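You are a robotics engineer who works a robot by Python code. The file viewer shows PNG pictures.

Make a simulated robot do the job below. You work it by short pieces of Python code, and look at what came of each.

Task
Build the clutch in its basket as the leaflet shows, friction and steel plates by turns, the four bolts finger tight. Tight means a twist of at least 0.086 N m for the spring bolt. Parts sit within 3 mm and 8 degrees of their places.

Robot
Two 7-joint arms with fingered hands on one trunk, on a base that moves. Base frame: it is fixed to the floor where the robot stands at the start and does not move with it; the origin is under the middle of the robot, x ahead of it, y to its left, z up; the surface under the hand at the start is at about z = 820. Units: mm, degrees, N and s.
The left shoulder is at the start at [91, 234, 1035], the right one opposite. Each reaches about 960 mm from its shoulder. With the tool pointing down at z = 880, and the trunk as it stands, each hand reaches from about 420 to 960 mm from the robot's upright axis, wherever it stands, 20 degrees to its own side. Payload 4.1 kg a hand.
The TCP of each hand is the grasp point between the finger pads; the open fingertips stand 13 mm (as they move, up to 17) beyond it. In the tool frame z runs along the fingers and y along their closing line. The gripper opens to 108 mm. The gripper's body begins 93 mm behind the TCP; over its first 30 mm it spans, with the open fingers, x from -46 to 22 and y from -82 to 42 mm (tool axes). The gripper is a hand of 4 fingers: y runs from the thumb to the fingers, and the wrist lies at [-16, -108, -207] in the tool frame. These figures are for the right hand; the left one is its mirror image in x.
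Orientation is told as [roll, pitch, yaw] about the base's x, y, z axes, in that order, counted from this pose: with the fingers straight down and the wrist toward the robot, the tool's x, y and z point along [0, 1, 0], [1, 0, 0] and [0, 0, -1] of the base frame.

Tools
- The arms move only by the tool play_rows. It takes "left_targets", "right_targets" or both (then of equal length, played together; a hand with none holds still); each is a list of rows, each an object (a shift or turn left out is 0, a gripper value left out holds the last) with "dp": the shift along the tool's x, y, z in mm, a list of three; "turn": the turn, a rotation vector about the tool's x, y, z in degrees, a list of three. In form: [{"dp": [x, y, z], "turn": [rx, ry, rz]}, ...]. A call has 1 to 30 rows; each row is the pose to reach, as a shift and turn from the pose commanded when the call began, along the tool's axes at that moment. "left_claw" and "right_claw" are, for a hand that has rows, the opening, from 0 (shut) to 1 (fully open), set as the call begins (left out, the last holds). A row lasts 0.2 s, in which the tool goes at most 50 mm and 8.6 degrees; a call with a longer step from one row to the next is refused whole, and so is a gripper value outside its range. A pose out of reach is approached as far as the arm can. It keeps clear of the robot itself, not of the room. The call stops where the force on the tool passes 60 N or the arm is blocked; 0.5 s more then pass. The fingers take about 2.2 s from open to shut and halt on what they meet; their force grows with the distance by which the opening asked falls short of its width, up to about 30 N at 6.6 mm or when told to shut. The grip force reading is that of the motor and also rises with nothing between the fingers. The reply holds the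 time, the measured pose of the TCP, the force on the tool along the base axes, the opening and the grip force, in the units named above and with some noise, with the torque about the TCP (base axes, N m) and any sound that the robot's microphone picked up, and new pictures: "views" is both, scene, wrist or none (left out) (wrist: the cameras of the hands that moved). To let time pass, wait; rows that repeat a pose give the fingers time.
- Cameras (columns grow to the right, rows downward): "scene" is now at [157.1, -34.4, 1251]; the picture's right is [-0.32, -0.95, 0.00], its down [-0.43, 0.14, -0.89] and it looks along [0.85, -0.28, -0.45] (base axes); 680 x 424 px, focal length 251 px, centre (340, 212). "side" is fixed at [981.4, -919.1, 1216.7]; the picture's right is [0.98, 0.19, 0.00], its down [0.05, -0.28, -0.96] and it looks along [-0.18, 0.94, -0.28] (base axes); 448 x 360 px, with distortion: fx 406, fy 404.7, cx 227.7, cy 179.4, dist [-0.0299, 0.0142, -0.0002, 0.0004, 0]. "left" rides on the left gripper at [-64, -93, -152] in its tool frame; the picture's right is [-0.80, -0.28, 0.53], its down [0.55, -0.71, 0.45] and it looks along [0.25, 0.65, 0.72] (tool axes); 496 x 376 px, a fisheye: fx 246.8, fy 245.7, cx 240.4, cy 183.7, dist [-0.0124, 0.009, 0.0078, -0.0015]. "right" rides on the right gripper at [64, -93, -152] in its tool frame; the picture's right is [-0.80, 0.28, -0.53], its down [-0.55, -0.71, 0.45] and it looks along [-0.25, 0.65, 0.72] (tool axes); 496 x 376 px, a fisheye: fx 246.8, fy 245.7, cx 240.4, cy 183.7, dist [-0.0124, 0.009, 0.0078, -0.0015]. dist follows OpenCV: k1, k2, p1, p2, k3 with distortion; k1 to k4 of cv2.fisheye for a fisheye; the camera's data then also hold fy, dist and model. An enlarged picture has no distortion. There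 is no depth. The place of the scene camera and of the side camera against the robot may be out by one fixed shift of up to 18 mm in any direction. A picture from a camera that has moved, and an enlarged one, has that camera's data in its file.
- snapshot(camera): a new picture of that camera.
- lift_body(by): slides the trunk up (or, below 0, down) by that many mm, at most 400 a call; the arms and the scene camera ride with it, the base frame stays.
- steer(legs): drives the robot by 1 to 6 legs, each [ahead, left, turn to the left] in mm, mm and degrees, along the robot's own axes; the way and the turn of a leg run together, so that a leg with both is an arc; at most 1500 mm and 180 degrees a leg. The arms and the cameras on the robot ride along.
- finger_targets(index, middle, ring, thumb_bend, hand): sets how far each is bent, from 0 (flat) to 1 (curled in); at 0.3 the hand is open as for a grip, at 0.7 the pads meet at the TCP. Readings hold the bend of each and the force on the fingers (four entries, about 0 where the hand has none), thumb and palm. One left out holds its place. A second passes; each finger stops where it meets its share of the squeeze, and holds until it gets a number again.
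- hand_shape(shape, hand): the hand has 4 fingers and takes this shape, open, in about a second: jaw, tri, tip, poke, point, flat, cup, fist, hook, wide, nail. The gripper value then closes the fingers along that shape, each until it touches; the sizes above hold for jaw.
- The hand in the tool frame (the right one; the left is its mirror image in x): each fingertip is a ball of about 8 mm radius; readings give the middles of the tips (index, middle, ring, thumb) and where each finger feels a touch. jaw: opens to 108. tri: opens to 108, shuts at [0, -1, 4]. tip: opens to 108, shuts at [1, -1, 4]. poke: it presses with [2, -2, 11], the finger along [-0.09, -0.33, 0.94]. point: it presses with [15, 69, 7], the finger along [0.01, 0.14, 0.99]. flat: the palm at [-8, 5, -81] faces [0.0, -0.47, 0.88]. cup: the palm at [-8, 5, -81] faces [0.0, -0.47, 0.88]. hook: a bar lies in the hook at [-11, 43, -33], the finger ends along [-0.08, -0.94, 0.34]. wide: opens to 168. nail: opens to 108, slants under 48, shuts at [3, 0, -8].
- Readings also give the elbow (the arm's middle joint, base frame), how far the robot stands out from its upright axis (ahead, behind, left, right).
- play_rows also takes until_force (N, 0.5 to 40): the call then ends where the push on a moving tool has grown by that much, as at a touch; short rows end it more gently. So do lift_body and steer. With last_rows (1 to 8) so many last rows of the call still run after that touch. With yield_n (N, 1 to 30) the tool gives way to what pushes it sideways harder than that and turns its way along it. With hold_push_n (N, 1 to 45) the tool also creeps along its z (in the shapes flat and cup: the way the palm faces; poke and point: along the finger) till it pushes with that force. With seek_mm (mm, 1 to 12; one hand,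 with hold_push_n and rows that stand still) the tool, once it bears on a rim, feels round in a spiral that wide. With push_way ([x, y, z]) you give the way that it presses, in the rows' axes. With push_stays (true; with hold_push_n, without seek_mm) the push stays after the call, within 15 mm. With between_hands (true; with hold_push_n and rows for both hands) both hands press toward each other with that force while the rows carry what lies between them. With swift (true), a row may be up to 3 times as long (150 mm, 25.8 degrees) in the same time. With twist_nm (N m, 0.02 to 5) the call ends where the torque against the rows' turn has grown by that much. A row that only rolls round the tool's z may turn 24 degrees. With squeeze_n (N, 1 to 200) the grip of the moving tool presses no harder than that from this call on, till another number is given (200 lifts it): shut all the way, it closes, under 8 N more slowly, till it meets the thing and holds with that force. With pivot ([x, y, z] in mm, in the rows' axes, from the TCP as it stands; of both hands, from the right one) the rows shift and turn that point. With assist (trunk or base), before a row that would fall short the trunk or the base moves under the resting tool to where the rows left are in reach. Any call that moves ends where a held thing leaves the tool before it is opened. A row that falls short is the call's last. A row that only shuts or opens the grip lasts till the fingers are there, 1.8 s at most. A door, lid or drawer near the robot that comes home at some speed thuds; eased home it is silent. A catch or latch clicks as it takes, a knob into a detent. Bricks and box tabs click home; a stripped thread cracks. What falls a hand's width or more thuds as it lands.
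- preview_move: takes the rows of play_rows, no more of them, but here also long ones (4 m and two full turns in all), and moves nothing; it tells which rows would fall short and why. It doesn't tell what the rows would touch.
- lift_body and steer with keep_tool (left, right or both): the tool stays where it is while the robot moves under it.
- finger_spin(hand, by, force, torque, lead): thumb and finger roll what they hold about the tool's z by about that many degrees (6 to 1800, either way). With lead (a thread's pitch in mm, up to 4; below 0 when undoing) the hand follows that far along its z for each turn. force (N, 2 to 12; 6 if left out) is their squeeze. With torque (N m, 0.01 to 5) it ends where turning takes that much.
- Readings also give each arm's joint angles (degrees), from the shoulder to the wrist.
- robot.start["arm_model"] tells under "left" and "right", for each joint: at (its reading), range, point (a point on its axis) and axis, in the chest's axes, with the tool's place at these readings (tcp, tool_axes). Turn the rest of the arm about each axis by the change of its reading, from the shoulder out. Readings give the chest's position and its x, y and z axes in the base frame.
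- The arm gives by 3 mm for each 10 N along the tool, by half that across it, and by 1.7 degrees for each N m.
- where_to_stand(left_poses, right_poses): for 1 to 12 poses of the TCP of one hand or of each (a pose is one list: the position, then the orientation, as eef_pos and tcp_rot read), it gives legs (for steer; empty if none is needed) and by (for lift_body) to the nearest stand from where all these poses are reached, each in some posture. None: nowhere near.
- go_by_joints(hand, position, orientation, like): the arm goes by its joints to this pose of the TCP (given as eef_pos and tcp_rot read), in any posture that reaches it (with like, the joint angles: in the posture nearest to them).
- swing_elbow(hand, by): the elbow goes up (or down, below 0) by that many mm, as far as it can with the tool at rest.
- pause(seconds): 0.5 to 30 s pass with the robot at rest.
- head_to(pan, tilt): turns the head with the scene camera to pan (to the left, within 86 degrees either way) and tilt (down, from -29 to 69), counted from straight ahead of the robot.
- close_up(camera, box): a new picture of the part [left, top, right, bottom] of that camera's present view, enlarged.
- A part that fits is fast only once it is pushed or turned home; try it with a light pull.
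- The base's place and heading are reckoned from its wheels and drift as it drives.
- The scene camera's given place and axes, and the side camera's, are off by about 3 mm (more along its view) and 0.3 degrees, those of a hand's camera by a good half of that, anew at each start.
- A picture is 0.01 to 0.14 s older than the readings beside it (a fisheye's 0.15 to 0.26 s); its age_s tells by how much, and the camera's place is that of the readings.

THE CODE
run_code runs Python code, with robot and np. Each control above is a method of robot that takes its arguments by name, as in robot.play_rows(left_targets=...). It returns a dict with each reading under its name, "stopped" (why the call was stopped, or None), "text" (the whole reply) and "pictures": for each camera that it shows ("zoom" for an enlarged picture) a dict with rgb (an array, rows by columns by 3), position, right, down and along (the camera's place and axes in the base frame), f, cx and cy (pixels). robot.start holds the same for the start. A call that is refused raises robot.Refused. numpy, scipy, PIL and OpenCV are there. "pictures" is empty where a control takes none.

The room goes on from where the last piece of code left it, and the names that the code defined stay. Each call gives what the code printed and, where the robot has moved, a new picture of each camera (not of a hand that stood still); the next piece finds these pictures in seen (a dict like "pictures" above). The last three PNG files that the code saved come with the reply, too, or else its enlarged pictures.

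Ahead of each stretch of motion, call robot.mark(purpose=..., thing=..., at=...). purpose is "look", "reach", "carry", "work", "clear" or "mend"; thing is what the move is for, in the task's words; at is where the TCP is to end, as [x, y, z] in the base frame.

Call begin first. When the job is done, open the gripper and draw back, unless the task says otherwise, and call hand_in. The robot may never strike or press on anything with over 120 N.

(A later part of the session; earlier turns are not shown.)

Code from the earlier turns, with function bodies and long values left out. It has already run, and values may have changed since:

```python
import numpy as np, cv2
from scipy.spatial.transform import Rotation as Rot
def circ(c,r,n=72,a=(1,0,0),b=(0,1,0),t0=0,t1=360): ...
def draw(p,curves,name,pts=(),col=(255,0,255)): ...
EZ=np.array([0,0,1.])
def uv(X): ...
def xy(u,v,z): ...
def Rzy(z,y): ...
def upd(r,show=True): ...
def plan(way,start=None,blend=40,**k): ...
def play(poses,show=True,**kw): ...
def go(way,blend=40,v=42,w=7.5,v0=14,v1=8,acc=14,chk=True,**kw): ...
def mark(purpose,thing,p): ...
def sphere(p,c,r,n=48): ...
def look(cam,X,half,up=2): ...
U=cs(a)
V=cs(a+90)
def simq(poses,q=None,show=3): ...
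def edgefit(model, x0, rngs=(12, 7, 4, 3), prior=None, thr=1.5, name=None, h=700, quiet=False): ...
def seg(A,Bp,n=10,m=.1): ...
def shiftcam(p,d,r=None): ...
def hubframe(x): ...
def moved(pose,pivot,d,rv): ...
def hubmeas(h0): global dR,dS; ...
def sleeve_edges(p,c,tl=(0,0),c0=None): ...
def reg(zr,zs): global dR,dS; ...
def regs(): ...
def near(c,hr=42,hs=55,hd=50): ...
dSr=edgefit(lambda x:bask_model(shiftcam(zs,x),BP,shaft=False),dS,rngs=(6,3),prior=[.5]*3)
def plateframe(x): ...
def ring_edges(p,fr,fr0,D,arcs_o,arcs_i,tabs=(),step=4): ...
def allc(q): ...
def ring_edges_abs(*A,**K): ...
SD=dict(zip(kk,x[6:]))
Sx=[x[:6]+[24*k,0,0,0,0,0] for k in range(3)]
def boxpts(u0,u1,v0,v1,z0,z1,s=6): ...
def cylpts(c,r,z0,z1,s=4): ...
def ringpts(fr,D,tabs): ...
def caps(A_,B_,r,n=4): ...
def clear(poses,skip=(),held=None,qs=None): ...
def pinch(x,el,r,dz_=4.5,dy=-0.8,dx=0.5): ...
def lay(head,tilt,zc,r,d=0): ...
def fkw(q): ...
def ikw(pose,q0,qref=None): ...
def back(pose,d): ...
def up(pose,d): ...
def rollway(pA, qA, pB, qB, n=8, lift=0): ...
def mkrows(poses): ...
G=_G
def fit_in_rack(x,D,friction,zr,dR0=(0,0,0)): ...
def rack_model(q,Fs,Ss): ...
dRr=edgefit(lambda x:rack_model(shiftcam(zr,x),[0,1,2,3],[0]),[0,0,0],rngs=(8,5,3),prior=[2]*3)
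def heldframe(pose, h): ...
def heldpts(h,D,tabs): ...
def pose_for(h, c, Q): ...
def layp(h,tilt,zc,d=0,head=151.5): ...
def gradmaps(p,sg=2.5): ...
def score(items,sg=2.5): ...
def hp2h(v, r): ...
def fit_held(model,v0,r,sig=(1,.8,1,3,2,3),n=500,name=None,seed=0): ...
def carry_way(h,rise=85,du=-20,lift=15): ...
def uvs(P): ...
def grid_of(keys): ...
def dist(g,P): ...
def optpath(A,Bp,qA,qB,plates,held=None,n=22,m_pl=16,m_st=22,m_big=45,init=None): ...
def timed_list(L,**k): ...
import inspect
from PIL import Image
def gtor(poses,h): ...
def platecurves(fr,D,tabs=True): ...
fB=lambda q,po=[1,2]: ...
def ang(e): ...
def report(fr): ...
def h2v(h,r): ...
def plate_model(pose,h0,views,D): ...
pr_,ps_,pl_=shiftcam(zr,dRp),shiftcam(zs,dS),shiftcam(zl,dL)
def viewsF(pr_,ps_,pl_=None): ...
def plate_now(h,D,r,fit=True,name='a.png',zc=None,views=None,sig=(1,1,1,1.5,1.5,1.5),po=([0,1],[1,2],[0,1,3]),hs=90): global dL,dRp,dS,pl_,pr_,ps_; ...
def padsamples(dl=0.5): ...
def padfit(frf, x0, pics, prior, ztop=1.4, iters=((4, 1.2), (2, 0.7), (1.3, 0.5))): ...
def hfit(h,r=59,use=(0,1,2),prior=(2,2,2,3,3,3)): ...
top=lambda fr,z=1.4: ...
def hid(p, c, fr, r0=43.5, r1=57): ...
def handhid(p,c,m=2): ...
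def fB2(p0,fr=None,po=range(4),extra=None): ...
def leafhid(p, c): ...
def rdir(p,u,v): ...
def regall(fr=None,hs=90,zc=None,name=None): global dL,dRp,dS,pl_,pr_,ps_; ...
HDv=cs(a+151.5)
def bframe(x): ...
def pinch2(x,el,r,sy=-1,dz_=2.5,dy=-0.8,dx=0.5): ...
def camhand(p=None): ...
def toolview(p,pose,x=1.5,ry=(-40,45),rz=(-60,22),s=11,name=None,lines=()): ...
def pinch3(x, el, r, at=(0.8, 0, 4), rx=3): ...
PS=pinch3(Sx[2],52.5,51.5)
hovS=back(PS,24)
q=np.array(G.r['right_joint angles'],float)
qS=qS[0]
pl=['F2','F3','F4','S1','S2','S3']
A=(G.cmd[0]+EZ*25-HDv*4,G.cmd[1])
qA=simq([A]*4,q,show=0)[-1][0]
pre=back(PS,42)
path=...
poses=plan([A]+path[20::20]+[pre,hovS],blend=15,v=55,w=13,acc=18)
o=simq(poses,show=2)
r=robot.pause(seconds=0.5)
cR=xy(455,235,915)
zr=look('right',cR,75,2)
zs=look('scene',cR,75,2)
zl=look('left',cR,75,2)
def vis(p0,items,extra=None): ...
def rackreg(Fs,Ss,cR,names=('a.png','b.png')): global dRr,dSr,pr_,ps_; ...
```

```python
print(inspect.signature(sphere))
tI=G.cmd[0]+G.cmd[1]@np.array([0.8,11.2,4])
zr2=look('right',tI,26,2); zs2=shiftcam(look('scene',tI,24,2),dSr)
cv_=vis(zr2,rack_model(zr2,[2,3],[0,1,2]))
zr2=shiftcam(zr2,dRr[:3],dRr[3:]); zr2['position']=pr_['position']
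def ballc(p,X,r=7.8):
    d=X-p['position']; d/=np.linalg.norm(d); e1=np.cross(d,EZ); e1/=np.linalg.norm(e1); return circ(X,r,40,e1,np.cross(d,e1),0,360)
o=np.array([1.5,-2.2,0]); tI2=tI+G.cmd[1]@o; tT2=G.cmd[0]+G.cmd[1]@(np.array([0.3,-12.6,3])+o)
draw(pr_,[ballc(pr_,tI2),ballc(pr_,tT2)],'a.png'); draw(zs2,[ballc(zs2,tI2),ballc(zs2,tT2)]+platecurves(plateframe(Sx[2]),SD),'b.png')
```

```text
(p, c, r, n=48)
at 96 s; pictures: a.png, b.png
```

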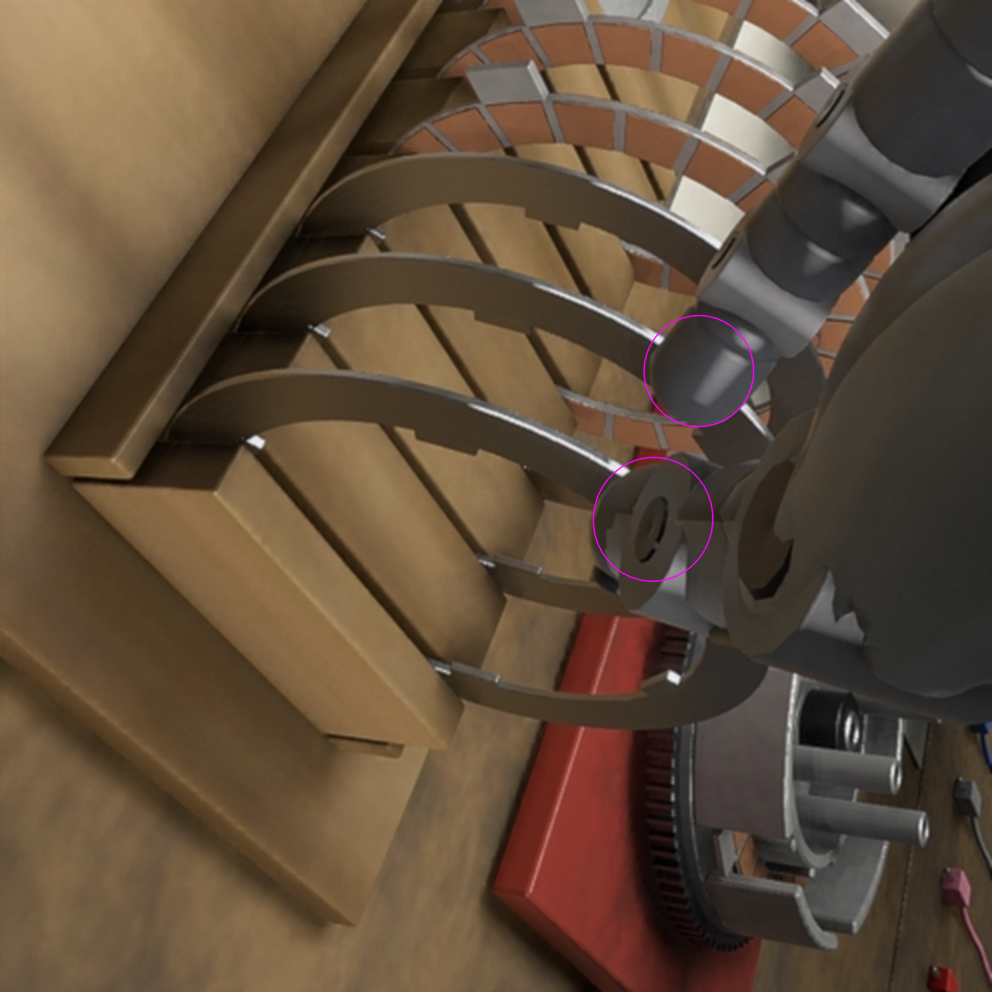

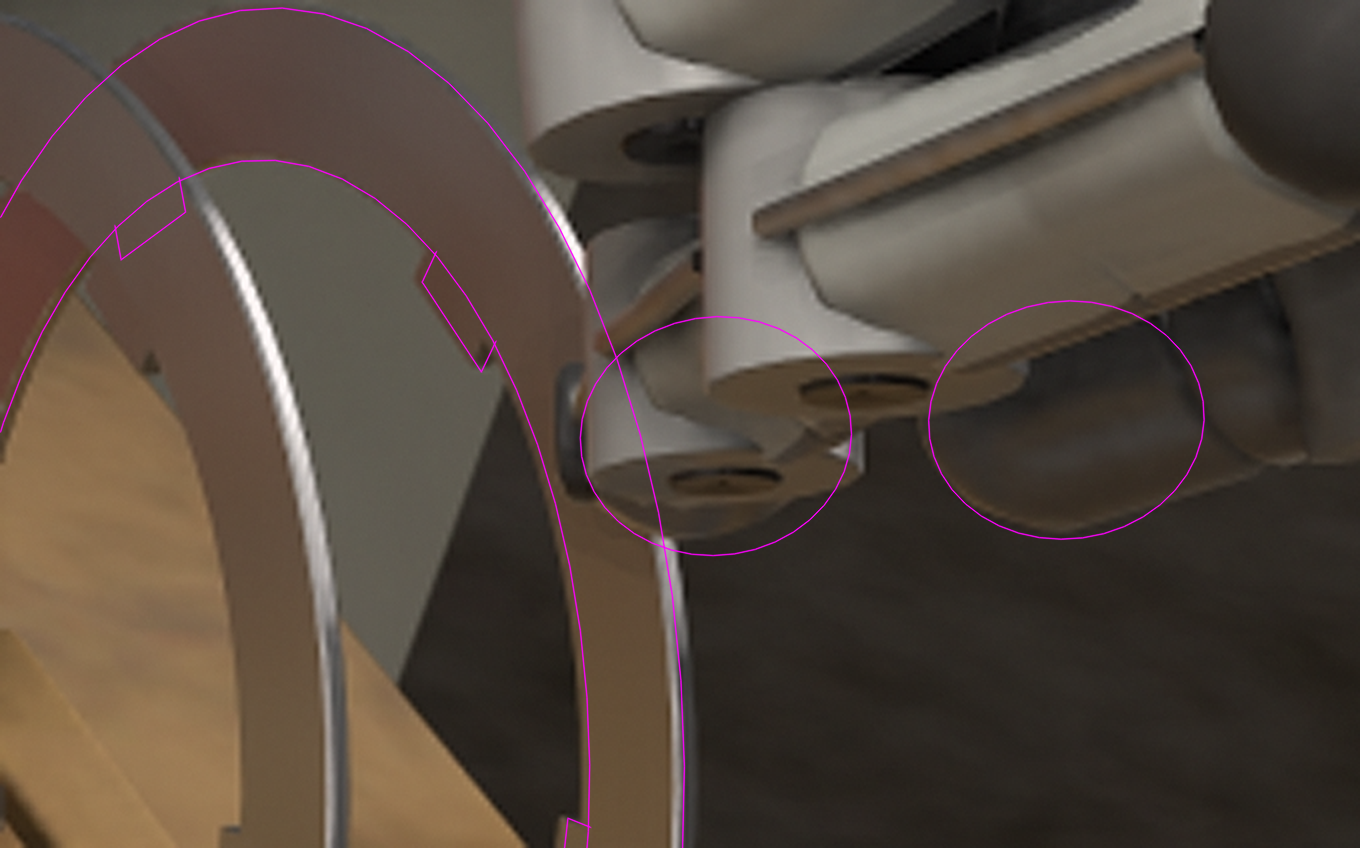

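```python
oS=np.array([0.7,-1.8,-0.5]); PSc=(PS[0]-PS[1]@oS,PS[1]); Pm=back(PSc,15); Pm=(Pm[0]-U*0.5,Pm[1])
mark('reach','steel plate 1',PSc[0])
r=go([Pm,PSc],blend=4,v=6,v0=4,v1=3,acc=3,until_force=5)
print(r['right_finger forces'])
if r['stopped'] is None:
    Pg=(PSc[0]+PSc[1][:,1]*1.0,PSc[1])
    r=play([Pg]*3,right_claw=0,squeeze_n=200)
zs2=shiftcam(look('scene',xy(460,222,915),45,2),dSr); Image.fromarray(zs2['rgb']).save('a.png')
zr2=look('right',xy(460,232,905),70,2); Image.fromarray(zr2['rgb']).save('b.png')
```

```text
t 97.1 stop None | uv [466.18 212.75 928.1 ] rpy [-37.4   -2.3  181.49] F [-0.1, 0.4, 0.0] M [0.02, 0.01, -0.04] w 6.6 ff [0.1, 0.0, 0.0, 0.1, 0.0, 0.1]
   tips [[0.8, 11.2, 5.3], [-9.0, -4.2, -50.9], [-26.4, -8.0, -60.8], [0.3, -13.8, 4.3]] q [23.6, 96.1, -21.8, 105.3, -50.1, 45.2, 86.6] elb [ 745. -191. 1064.] chest z 1016.0
   >> right joints allow a turn about the tool's z of: [160.0, -300.0]
[0.1, 0.0, 0.0, 0.1, 0.0, 0.1]
t 98.2 stop None | uv [465.2  212.39 928.7 ] rpy [-37.4   -2.3  181.59] F [0.2, 0.8, 0.2] M [0.0, -0.01, -0.02] w 0.0 ff [28.9, 0.0, 0.0, 0.0, 28.6, 0.0]
   tips [[1.3, 4.4, 4.0], [-9.1, -3.8, -55.0], [-26.2, -8.6, -62.8], [0.8, -7.2, 2.8]] q [23.6, 96.2, -21.8, 105.4, -50.1, 45.1, 86.7] elb [ 745. -191. 1064.] chest z 1016.0
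   >> right_mean force: [-0.5, -0.28, 0.33] | right_touch: [[2.0, 0.1, 4.4], -, -, [0.6, -1.6, 3.3]] | right joints allow a turn about the tool's z of: [160.0, -300.0]
at 98 s; pictures: scene, right, side, a.png, b.png
```

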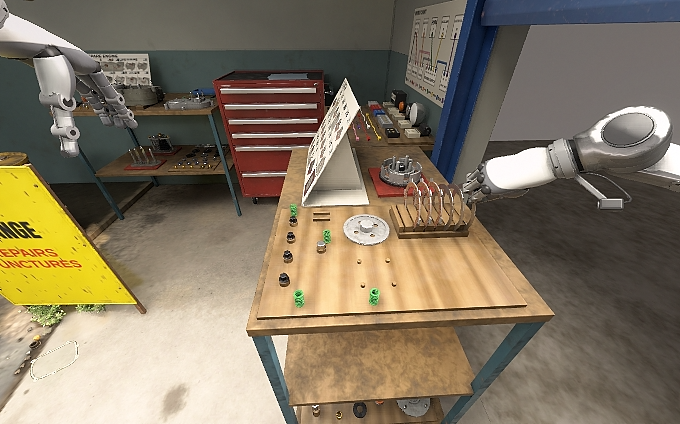

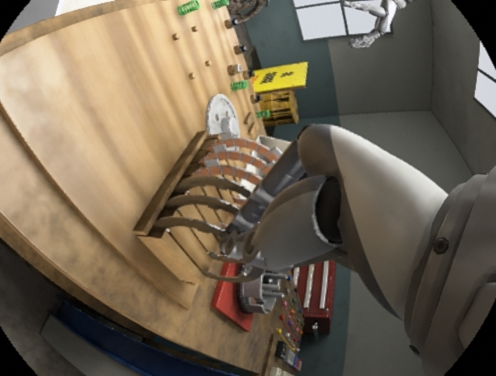

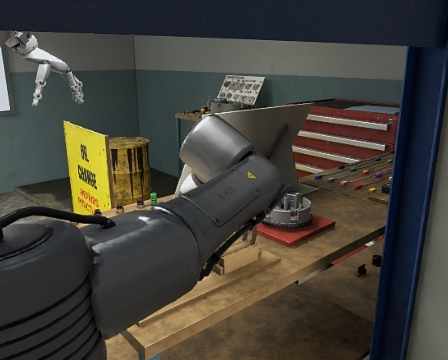

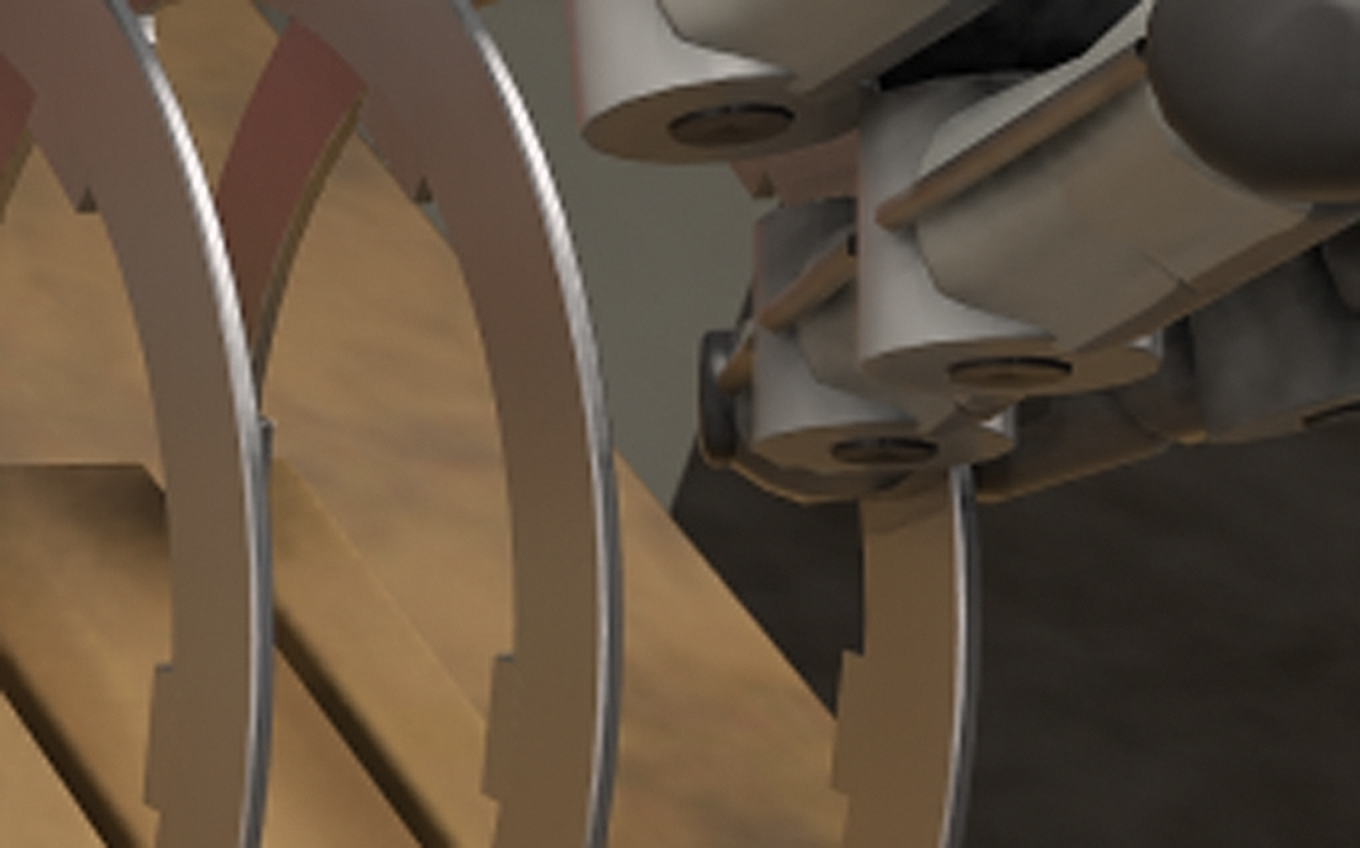

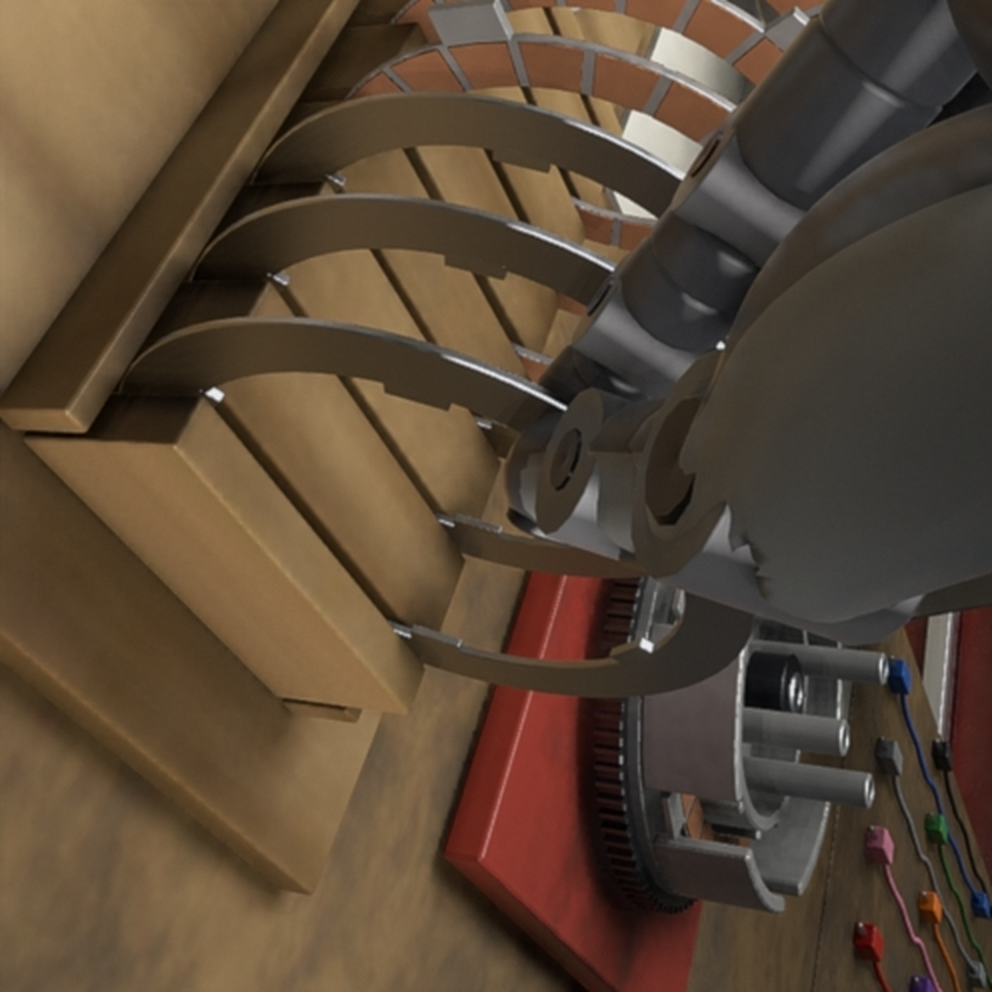

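```python
hS=np.array([0.8,-4.0,55.4,3,0,0]); hp=heldpts(hS,SD,False)
q=np.array(G.r['right_joint angles'],float)
hov=layp(hS,9,915); pre=layp(hS,9,928); qH=simq([pre]*5,np.array([64.2,56.9,-34.5,41.1,-76.7,84.8,-65.6]),show=0)[-1][0]
pl=['F2','F3','F4','S1','S2']
L1=(G.cmd[0]+EZ*40,G.cmd[1])
for d0 in ([2,40,46],[0,60,48]):
    A=(G.cmd[0]+d0[0]*U+d0[1]*V+d0[2]*EZ,G.cmd[1]); qA=simq([L1,A,A,A],q,show=0)[-1][0]
    path=optpath(A,pre,qA,qH,pl,hp,m_pl=15,m_st=18,m_big=38,init=[np.r_[V*30+EZ*30,V*40+EZ*50,V*20+EZ*50,EZ*30,0,0,0,0,0]])
    poses=plan([L1,A]+path[20::20]+[pre,hov],blend=10,v=46,w=11,acc=14,v0=10)
    o=simq(poses,show=0); print(d0,len(poses),{k:(float(v[0]),v[1]) for k,v in clear(poses,skip=('F1','S3'),held=hp,qs=[x[0] for x in o]).items()})
    print(np.array([uv(p) for p,R in poses]).round().tolist()); print(gtor(poses,hS)[:,1].round()); print([x[2].round().tolist() for x in o[:8]])
```

```text
cost 3058 viol 1.2
[2, 40, 46] 17 {('hand', 'door'): (29.6, 2), ('hand', 'basket'): (15.5, 16), ('hand', 'F4'): (30.3, 8), ('hand', 'S1'): (26.3, 6), ('hand', 'S2'): (6.2, 0), ('held', 'table'): (13.8, 0), ('held', 'rack'): (0.7, 0), ('held', 'basket'): (10.7, 16), ('held', 'S2'): (20.8, 0)}
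[[466.0, 213.0, 945.0], [466.0, 221.0, 970.0], [467.0, 258.0, 974.0], [464.0, 277.0, 971.0], [461.0, 295.0, 969.0], [458.0, 311.0, 966.0], [456.0, 327.0, 963.0], [453.0, 340.0, 961.0], [450.0, 353.0, 958.0], [448.0, 365.0, 955.0], [445.0, 378.0, 952.0], [442.0, 391.0, 949.0], [440.0, 406.0, 945.0], [437.0, 423.0, 941.0], [434.0, 439.0, 938.0], [433.0, 450.0, 935.0], [432.0, 452.0, 923.0]]
[33. 33. 34. 39. 42. 43. 43. 41. 37. 33. 27. 22. 15.  9.  4.  0. -0.]
[[585.0, 103.0, 1114.0], [585.0, 111.0, 1139.0], [585.0, 146.0, 1143.0], [579.0, 157.0, 1137.0], [573.0, 168.0, 1130.0], [569.0, 179.0, 1124.0], [567.0, 189.0, 1117.0], [566.0, 200.0, 1111.0]]
cost 2977 viol 0.3
[0, 60, 48] 17 {('hand', 'door'): (27.3, 2), ('hand', 'basket'): (15.5, 16), ('hand', 'F4'): (34.9, 9), ('hand', 'S1'): (27.4, 0), ('hand', 'S2'): (6.5, 0), ('held', 'table'): (14.3, 0), ('held', 'rack'): (0.7, 0), ('held', 'basket'): (10.7, 16), ('held', 'S2'): (20.8, 0)}
[[466.0, 213.0, 945.0], [466.0, 222.0, 970.0], [466.0, 265.0, 976.0], [463.0, 287.0, 974.0], [461.0, 302.0, 971.0], [458.0, 317.0, 968.0], [455.0, 332.0, 965.0], [453.0, 346.0, 962.0], [450.0, 359.0, 959.0], [447.0, 372.0, 956.0], [445.0, 386.0, 953.0], [442.0, 399.0, 949.0], [439.0, 413.0, 945.0], [437.0, 428.0, 942.0], [434.0, 441.0, 938.0], [433.0, 450.0, 936.0], [432.0, 452.0, 923.0]]
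[33. 33. 33. 37. 41. 43. 43. 41. 38. 34. 28. 22. 16. 10.  4.  0. -0.]
[[585.0, 103.0, 1115.0], [585.0, 113.0, 1139.0], [585.0, 156.0, 1145.0], [579.0, 170.0, 1141.0], [573.0, 179.0, 1135.0], [569.0, 188.0, 1128.0], [566.0, 197.0, 1122.0], [565.0, 208.0, 1115.0]]
at 98 s; pictures: none, as the robot has not moved
```

```python
L1=(G.cmd[0]+EZ*42,G.cmd[1])
poses=plan([L1,A]+path[20::20]+[pre,hov],blend=10,v=46,w=11,acc=10,v0=4)
print([np.round(uv(p)).tolist() for p,R in poses[:5]])
mark('carry','steel plate 1',hov[0])
r=play(poses,swift=True)
r=robot.pause(seconds=0.5); upd(r)
fr=heldframe(G.cmd,hS); regall(fr,zc=898,hs=100)
SD['ph']=30
Image.fromarray(pr_['rgb']).save('a.png'); draw(ps_,platecurves(fr,SD),'b.png'); Image.fromarray(pl_['rgb']).save('c.png')
```

```text
[[466.0, 213.0, 937.0], [466.0, 213.0, 955.0], [466.0, 226.0, 972.0], [466.0, 262.0, 976.0], [464.0, 285.0, 974.0]]
t 102.5 stop None | uv [433.31 452.66 922.9 ] rpy [  0.    78.2  -28.51] F [-0.2, 0.6, 0.2] M [-0.01, -0.03, -0.01] w 0.0 ff [28.2, 0.0, 0.0, 0.1, 27.8, 0.1]
   tips [[2.3, 5.1, 4.9], [-9.9, -1.6, -63.2], [-27.3, -4.4, -71.3], [2.1, -5.3, 2.9]] q [62.6, 57.9, -35.3, 45.7, -76.7, 80.3, -61.5] elb [608.  27. 986.] chest z 1016.5
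   >> right_touch: [[2.0, 1.0, 3.6], -, -, [1.6, -0.6, 3.0]] | right joints allow a turn about the tool's z of: [30.0, -90.0]
t 103.0 stop None | uv [433.54 452.2  922.6 ] rpy [ -0.1   78.1  -28.71] F [0.1, 0.2, -0.5] M [-0.05, -0.03, 0.02] w 0.0 ff [28.2, 0.1, 0.0, 0.0, 27.6, 0.0]
   tips [[2.3, 5.1, 4.9], [-9.9, -1.6, -63.2], [-27.3, -4.4, -71.3], [2.1, -5.3, 2.9]] q [62.5, 58.0, -35.2, 45.9, -76.7, 80.2, -61.3] elb [604.  32. 988.] chest z 1016.5
   >> right_mean force: [0.25, 0.14, -0.64] | right_touch: [[2.2, 0.6, 4.7], -, -, [2.1, -1.0, 3.2]]
fit [ 0.1  -0.04  0.6  -0.16 -0.09  0.06] med 0.64 n 169
dS [ 0.41  0.   -0.4 ] dL [-0.42  1.37 -2.22]
at 103 s; pictures: scene, right, side, a.png, b.png, c.png
```

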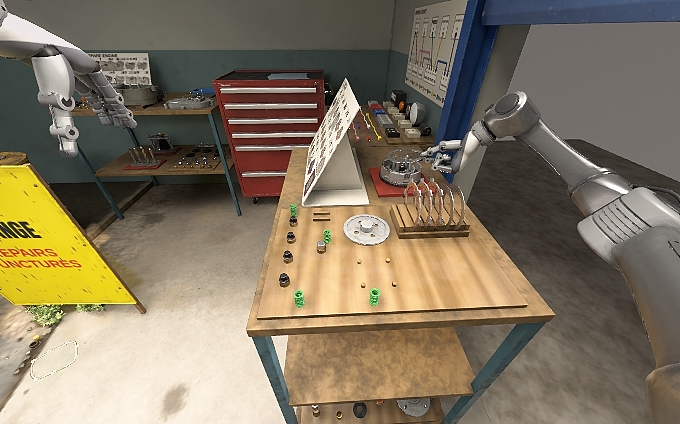

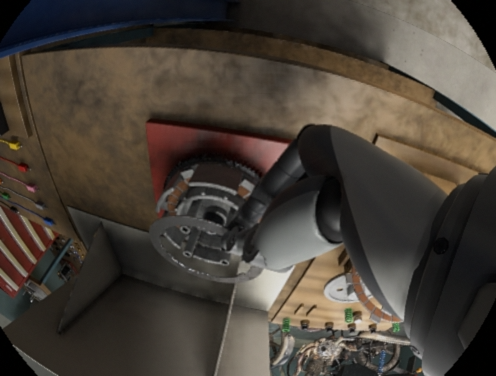

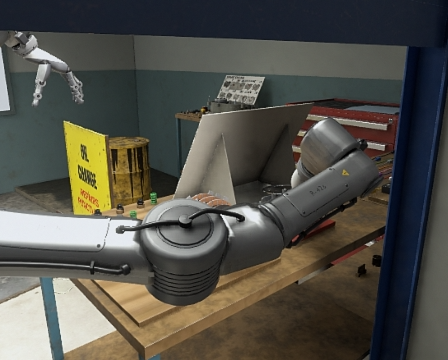

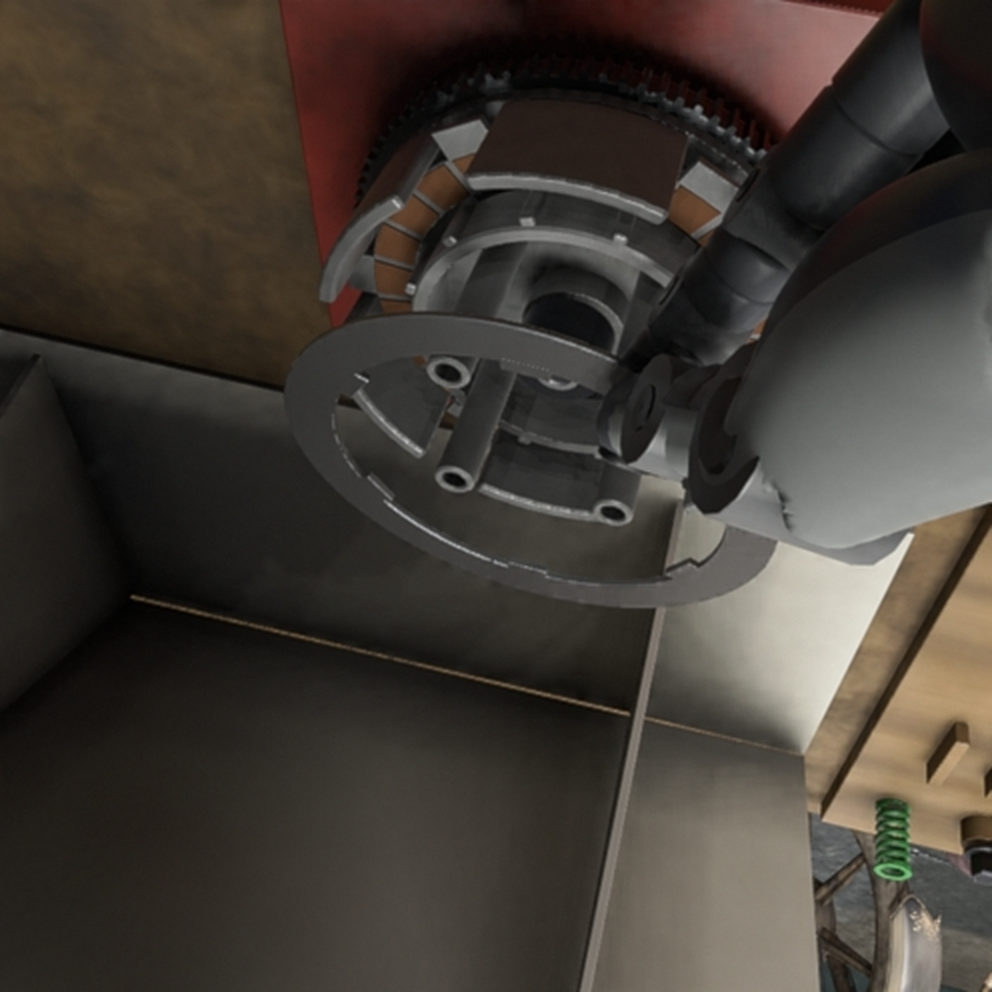

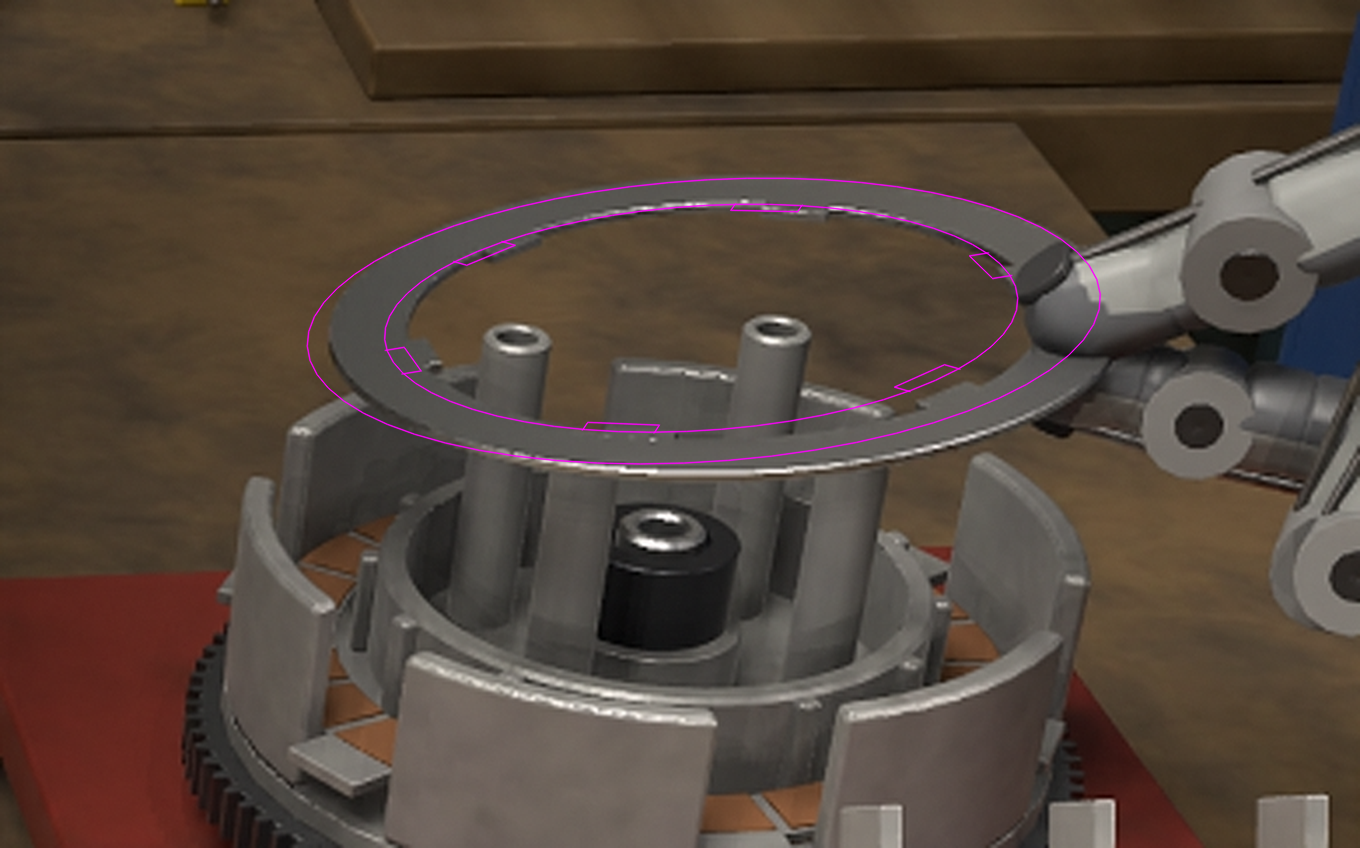

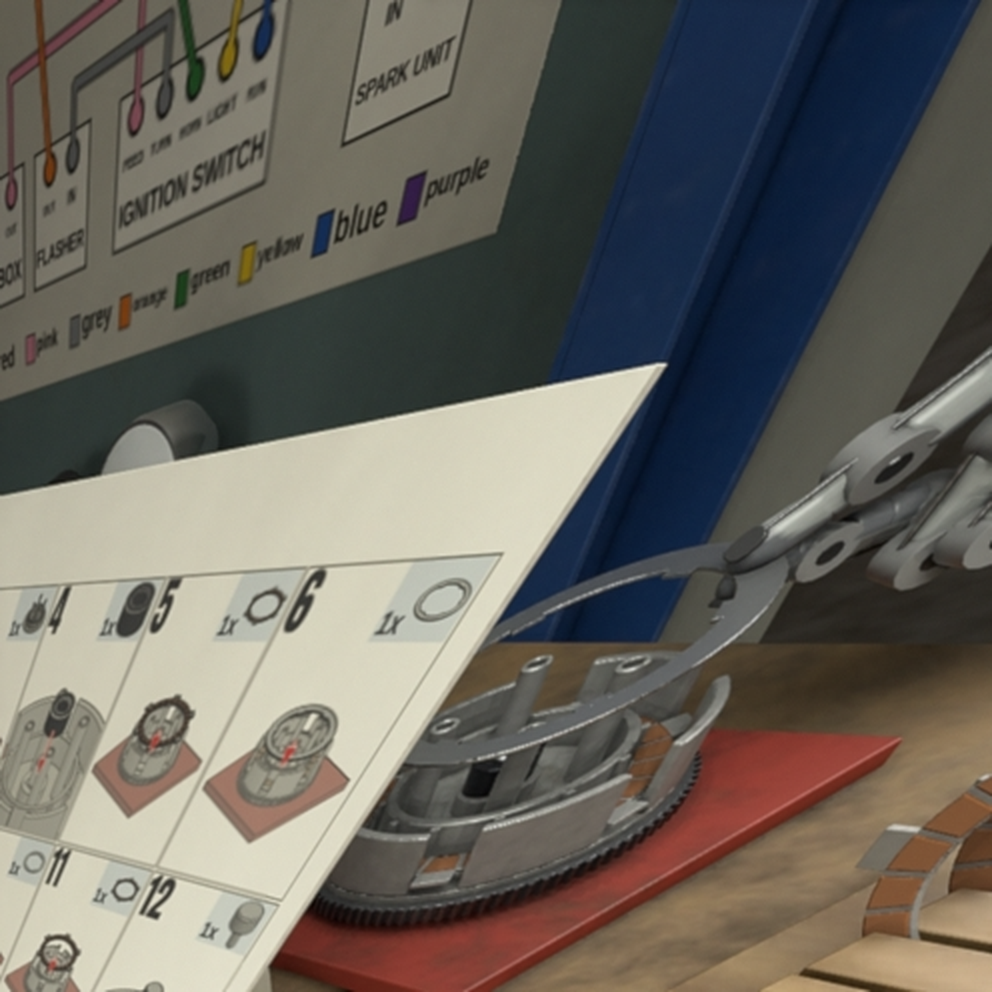

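```python
def steel_edges(p,fr,fr0,rg):
    c,e1,e2,n=fr; c0,f1,f2,n0=fr0; inr=lambda t:(t-rg[0])%360<rg[1]-rg[0]
    ao=[(t,t+15) for t in range(0,360,15) if inr(t) and inr(t+15)]; ai=[(t-22,t) for t in range(0,360,60) if inr(t-22) and inr(t)]+[(t,t+22) for t in range(0,360,60) if inr(t+22) and inr(t)]
    out=ring_edges(p,fr,fr0,SD,ao,ai); v=p['position']-c0; s=np.sign(v@n0)
    for t in range(30,360,60):
        if not inr(t): continue
        T=np.radians(t); e=np.cos(T)*e1+np.sin(T)*e2; g=-np.sin(T)*e1+np.cos(T)*e2; e0=np.cos(T)*f1+np.sin(T)*f2; g0=-np.sin(T)*f1+np.cos(T)*f2
        vv=v-e0*42; o=lambda d: n*SD['t']/2*(-s if vv@d>0 else s)
        out.append((p,seg(c+e*SD['rt']-g*4.3+o(-e0),c+e*SD['rt']+g*4.3+o(-e0),6)))
        for w_ in (1,-1): out.append((p,seg(c+e*(SD['rt']+.3)+w_*g*5+o(w_*g0),c+e*43.9+w_*g*5+o(w_*g0),5)))
    return out
def sfit(h,r=50,sig=(1.5,1.2,1.5,2,2,2),name='a.png',rgs=((12,285),(15,340),(-150,100)),use=(0,1,2)):
    pose=G.cmd; fr0=heldframe(pose,h); pics=[pr_,ps_,pl_]
    def model(h):
        fr=heldframe(pose,h); out=[]
        for i in use: out+=steel_edges(pics[i],fr,fr0,rgs[i])
        return out
    model.pose=pose
    h=fit_held(model,h2v(h,r),r,sig=sig,name=name) if sig else edgefit(model,h,rngs=(5,3,3),name=name,prior=[1]*6)
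    report(heldframe(pose,h)); return h
hS1=sfit(hS+np.array([0,0,-3,0,0,0])); print(hS1)
fr=heldframe(G.cmd,hS1); draw(pr_,platecurves(top(fr,.7),SD),'b.png'); draw(ps_,platecurves(top(fr,.7),SD),'c.png')
ch=camhand(pr_); print('camhand - cmd in tool axes',G.cmd[1].T@(ch[0]-G.cmd[0]))
```

```text
search [-2.63 -0.03  1.4   4.96  0.42 -0.  ] 0.54
fit [-2.16 -4.37 51.31  5.07  0.28  0.09] med 0.73 n 440
centre: far -3.92 side 2.96 z 916.21 | e1 az 331.21 | tilt far-down 6.92 side-down -0.08
[-2.16 -4.37 51.31  5.07  0.28  0.09]
camhand - cmd in tool axes [1.31 1.29 0.19]
at 103 s; pictures: a.png, b.png, c.png
```

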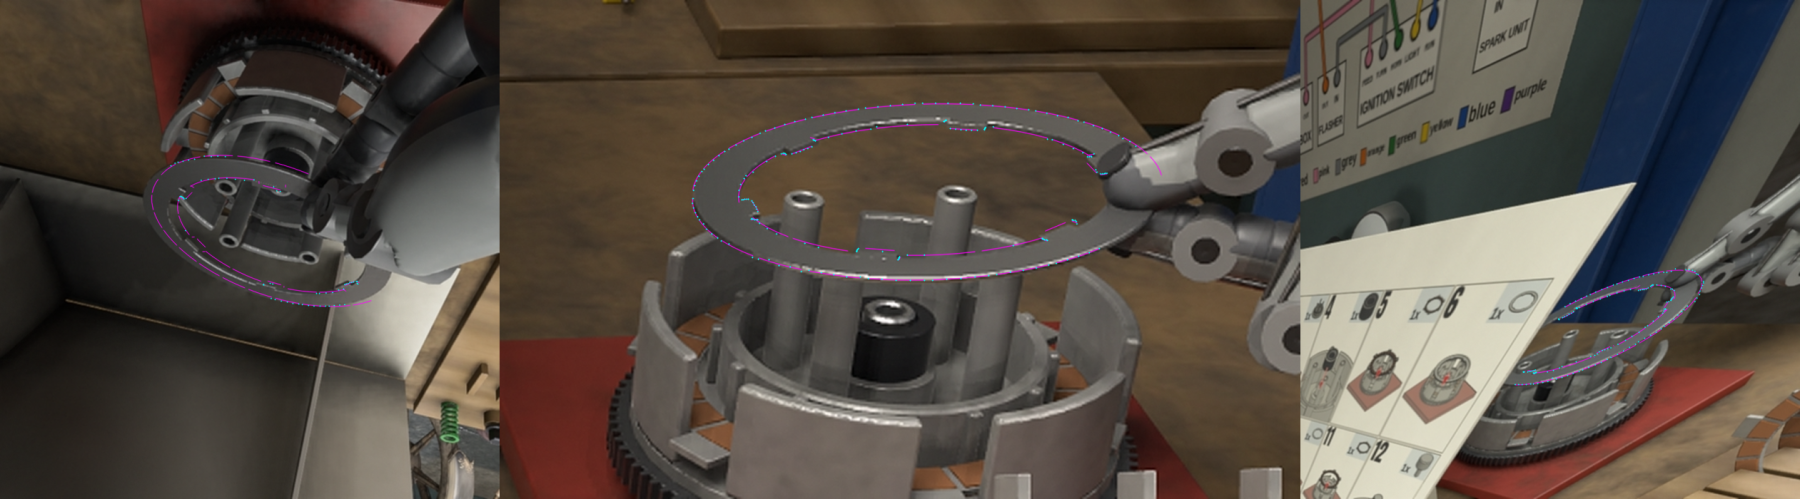

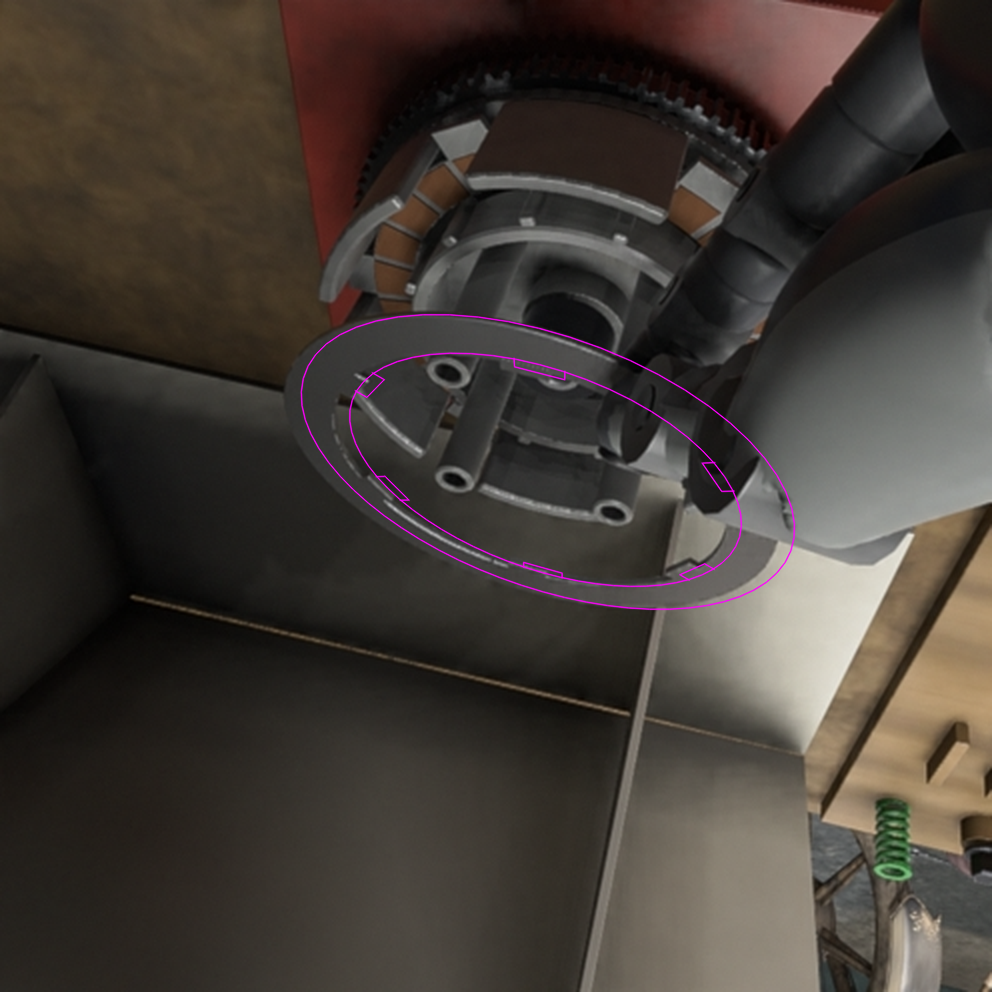

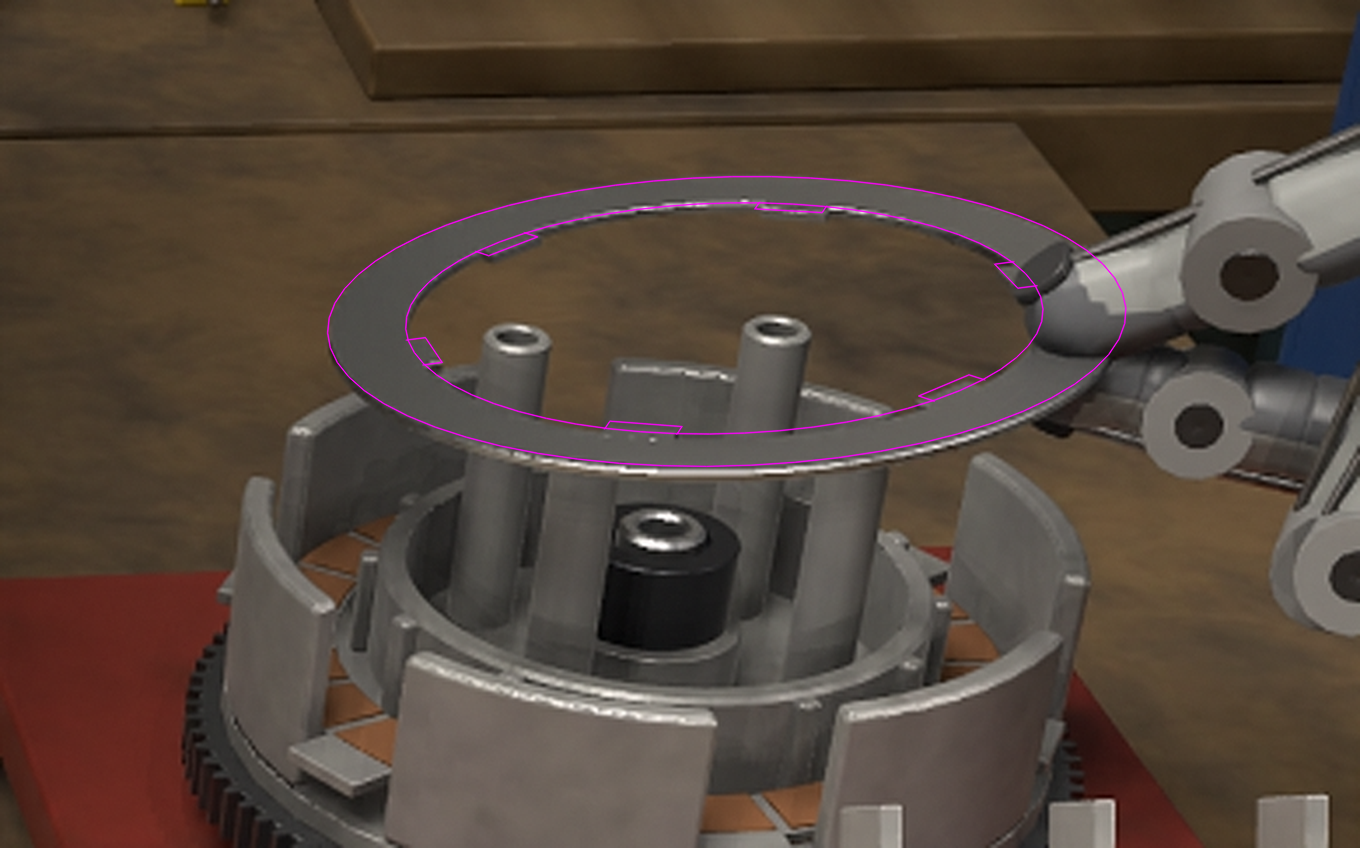

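```python
hS2=sfit(hS1+np.array([2.6,0.9,0.3,0,0,0]),sig=(.7,.5,.5,.4,.6,.4)); print(hS2)
fr=heldframe(G.cmd,hS2); draw(pr_,platecurves(top(fr,.7),SD),'b.png'); draw(ps_,platecurves(top(fr,.7),SD),'c.png')
```

```text
search [-2.47  0.34  1.52  5.09  0.64 -0.29] 0.55
fit [-1.74 -4.2  51.42  5.07  0.31  0.08] med 0.73 n 442
centre: far -3.85 side 2.54 z 916.02 | e1 az 331.19 | tilt far-down 6.91 side-down -0.07
[-1.74 -4.2  51.42  5.07  0.31  0.08]
at 103 s; pictures: a.png, b.png, c.png
```

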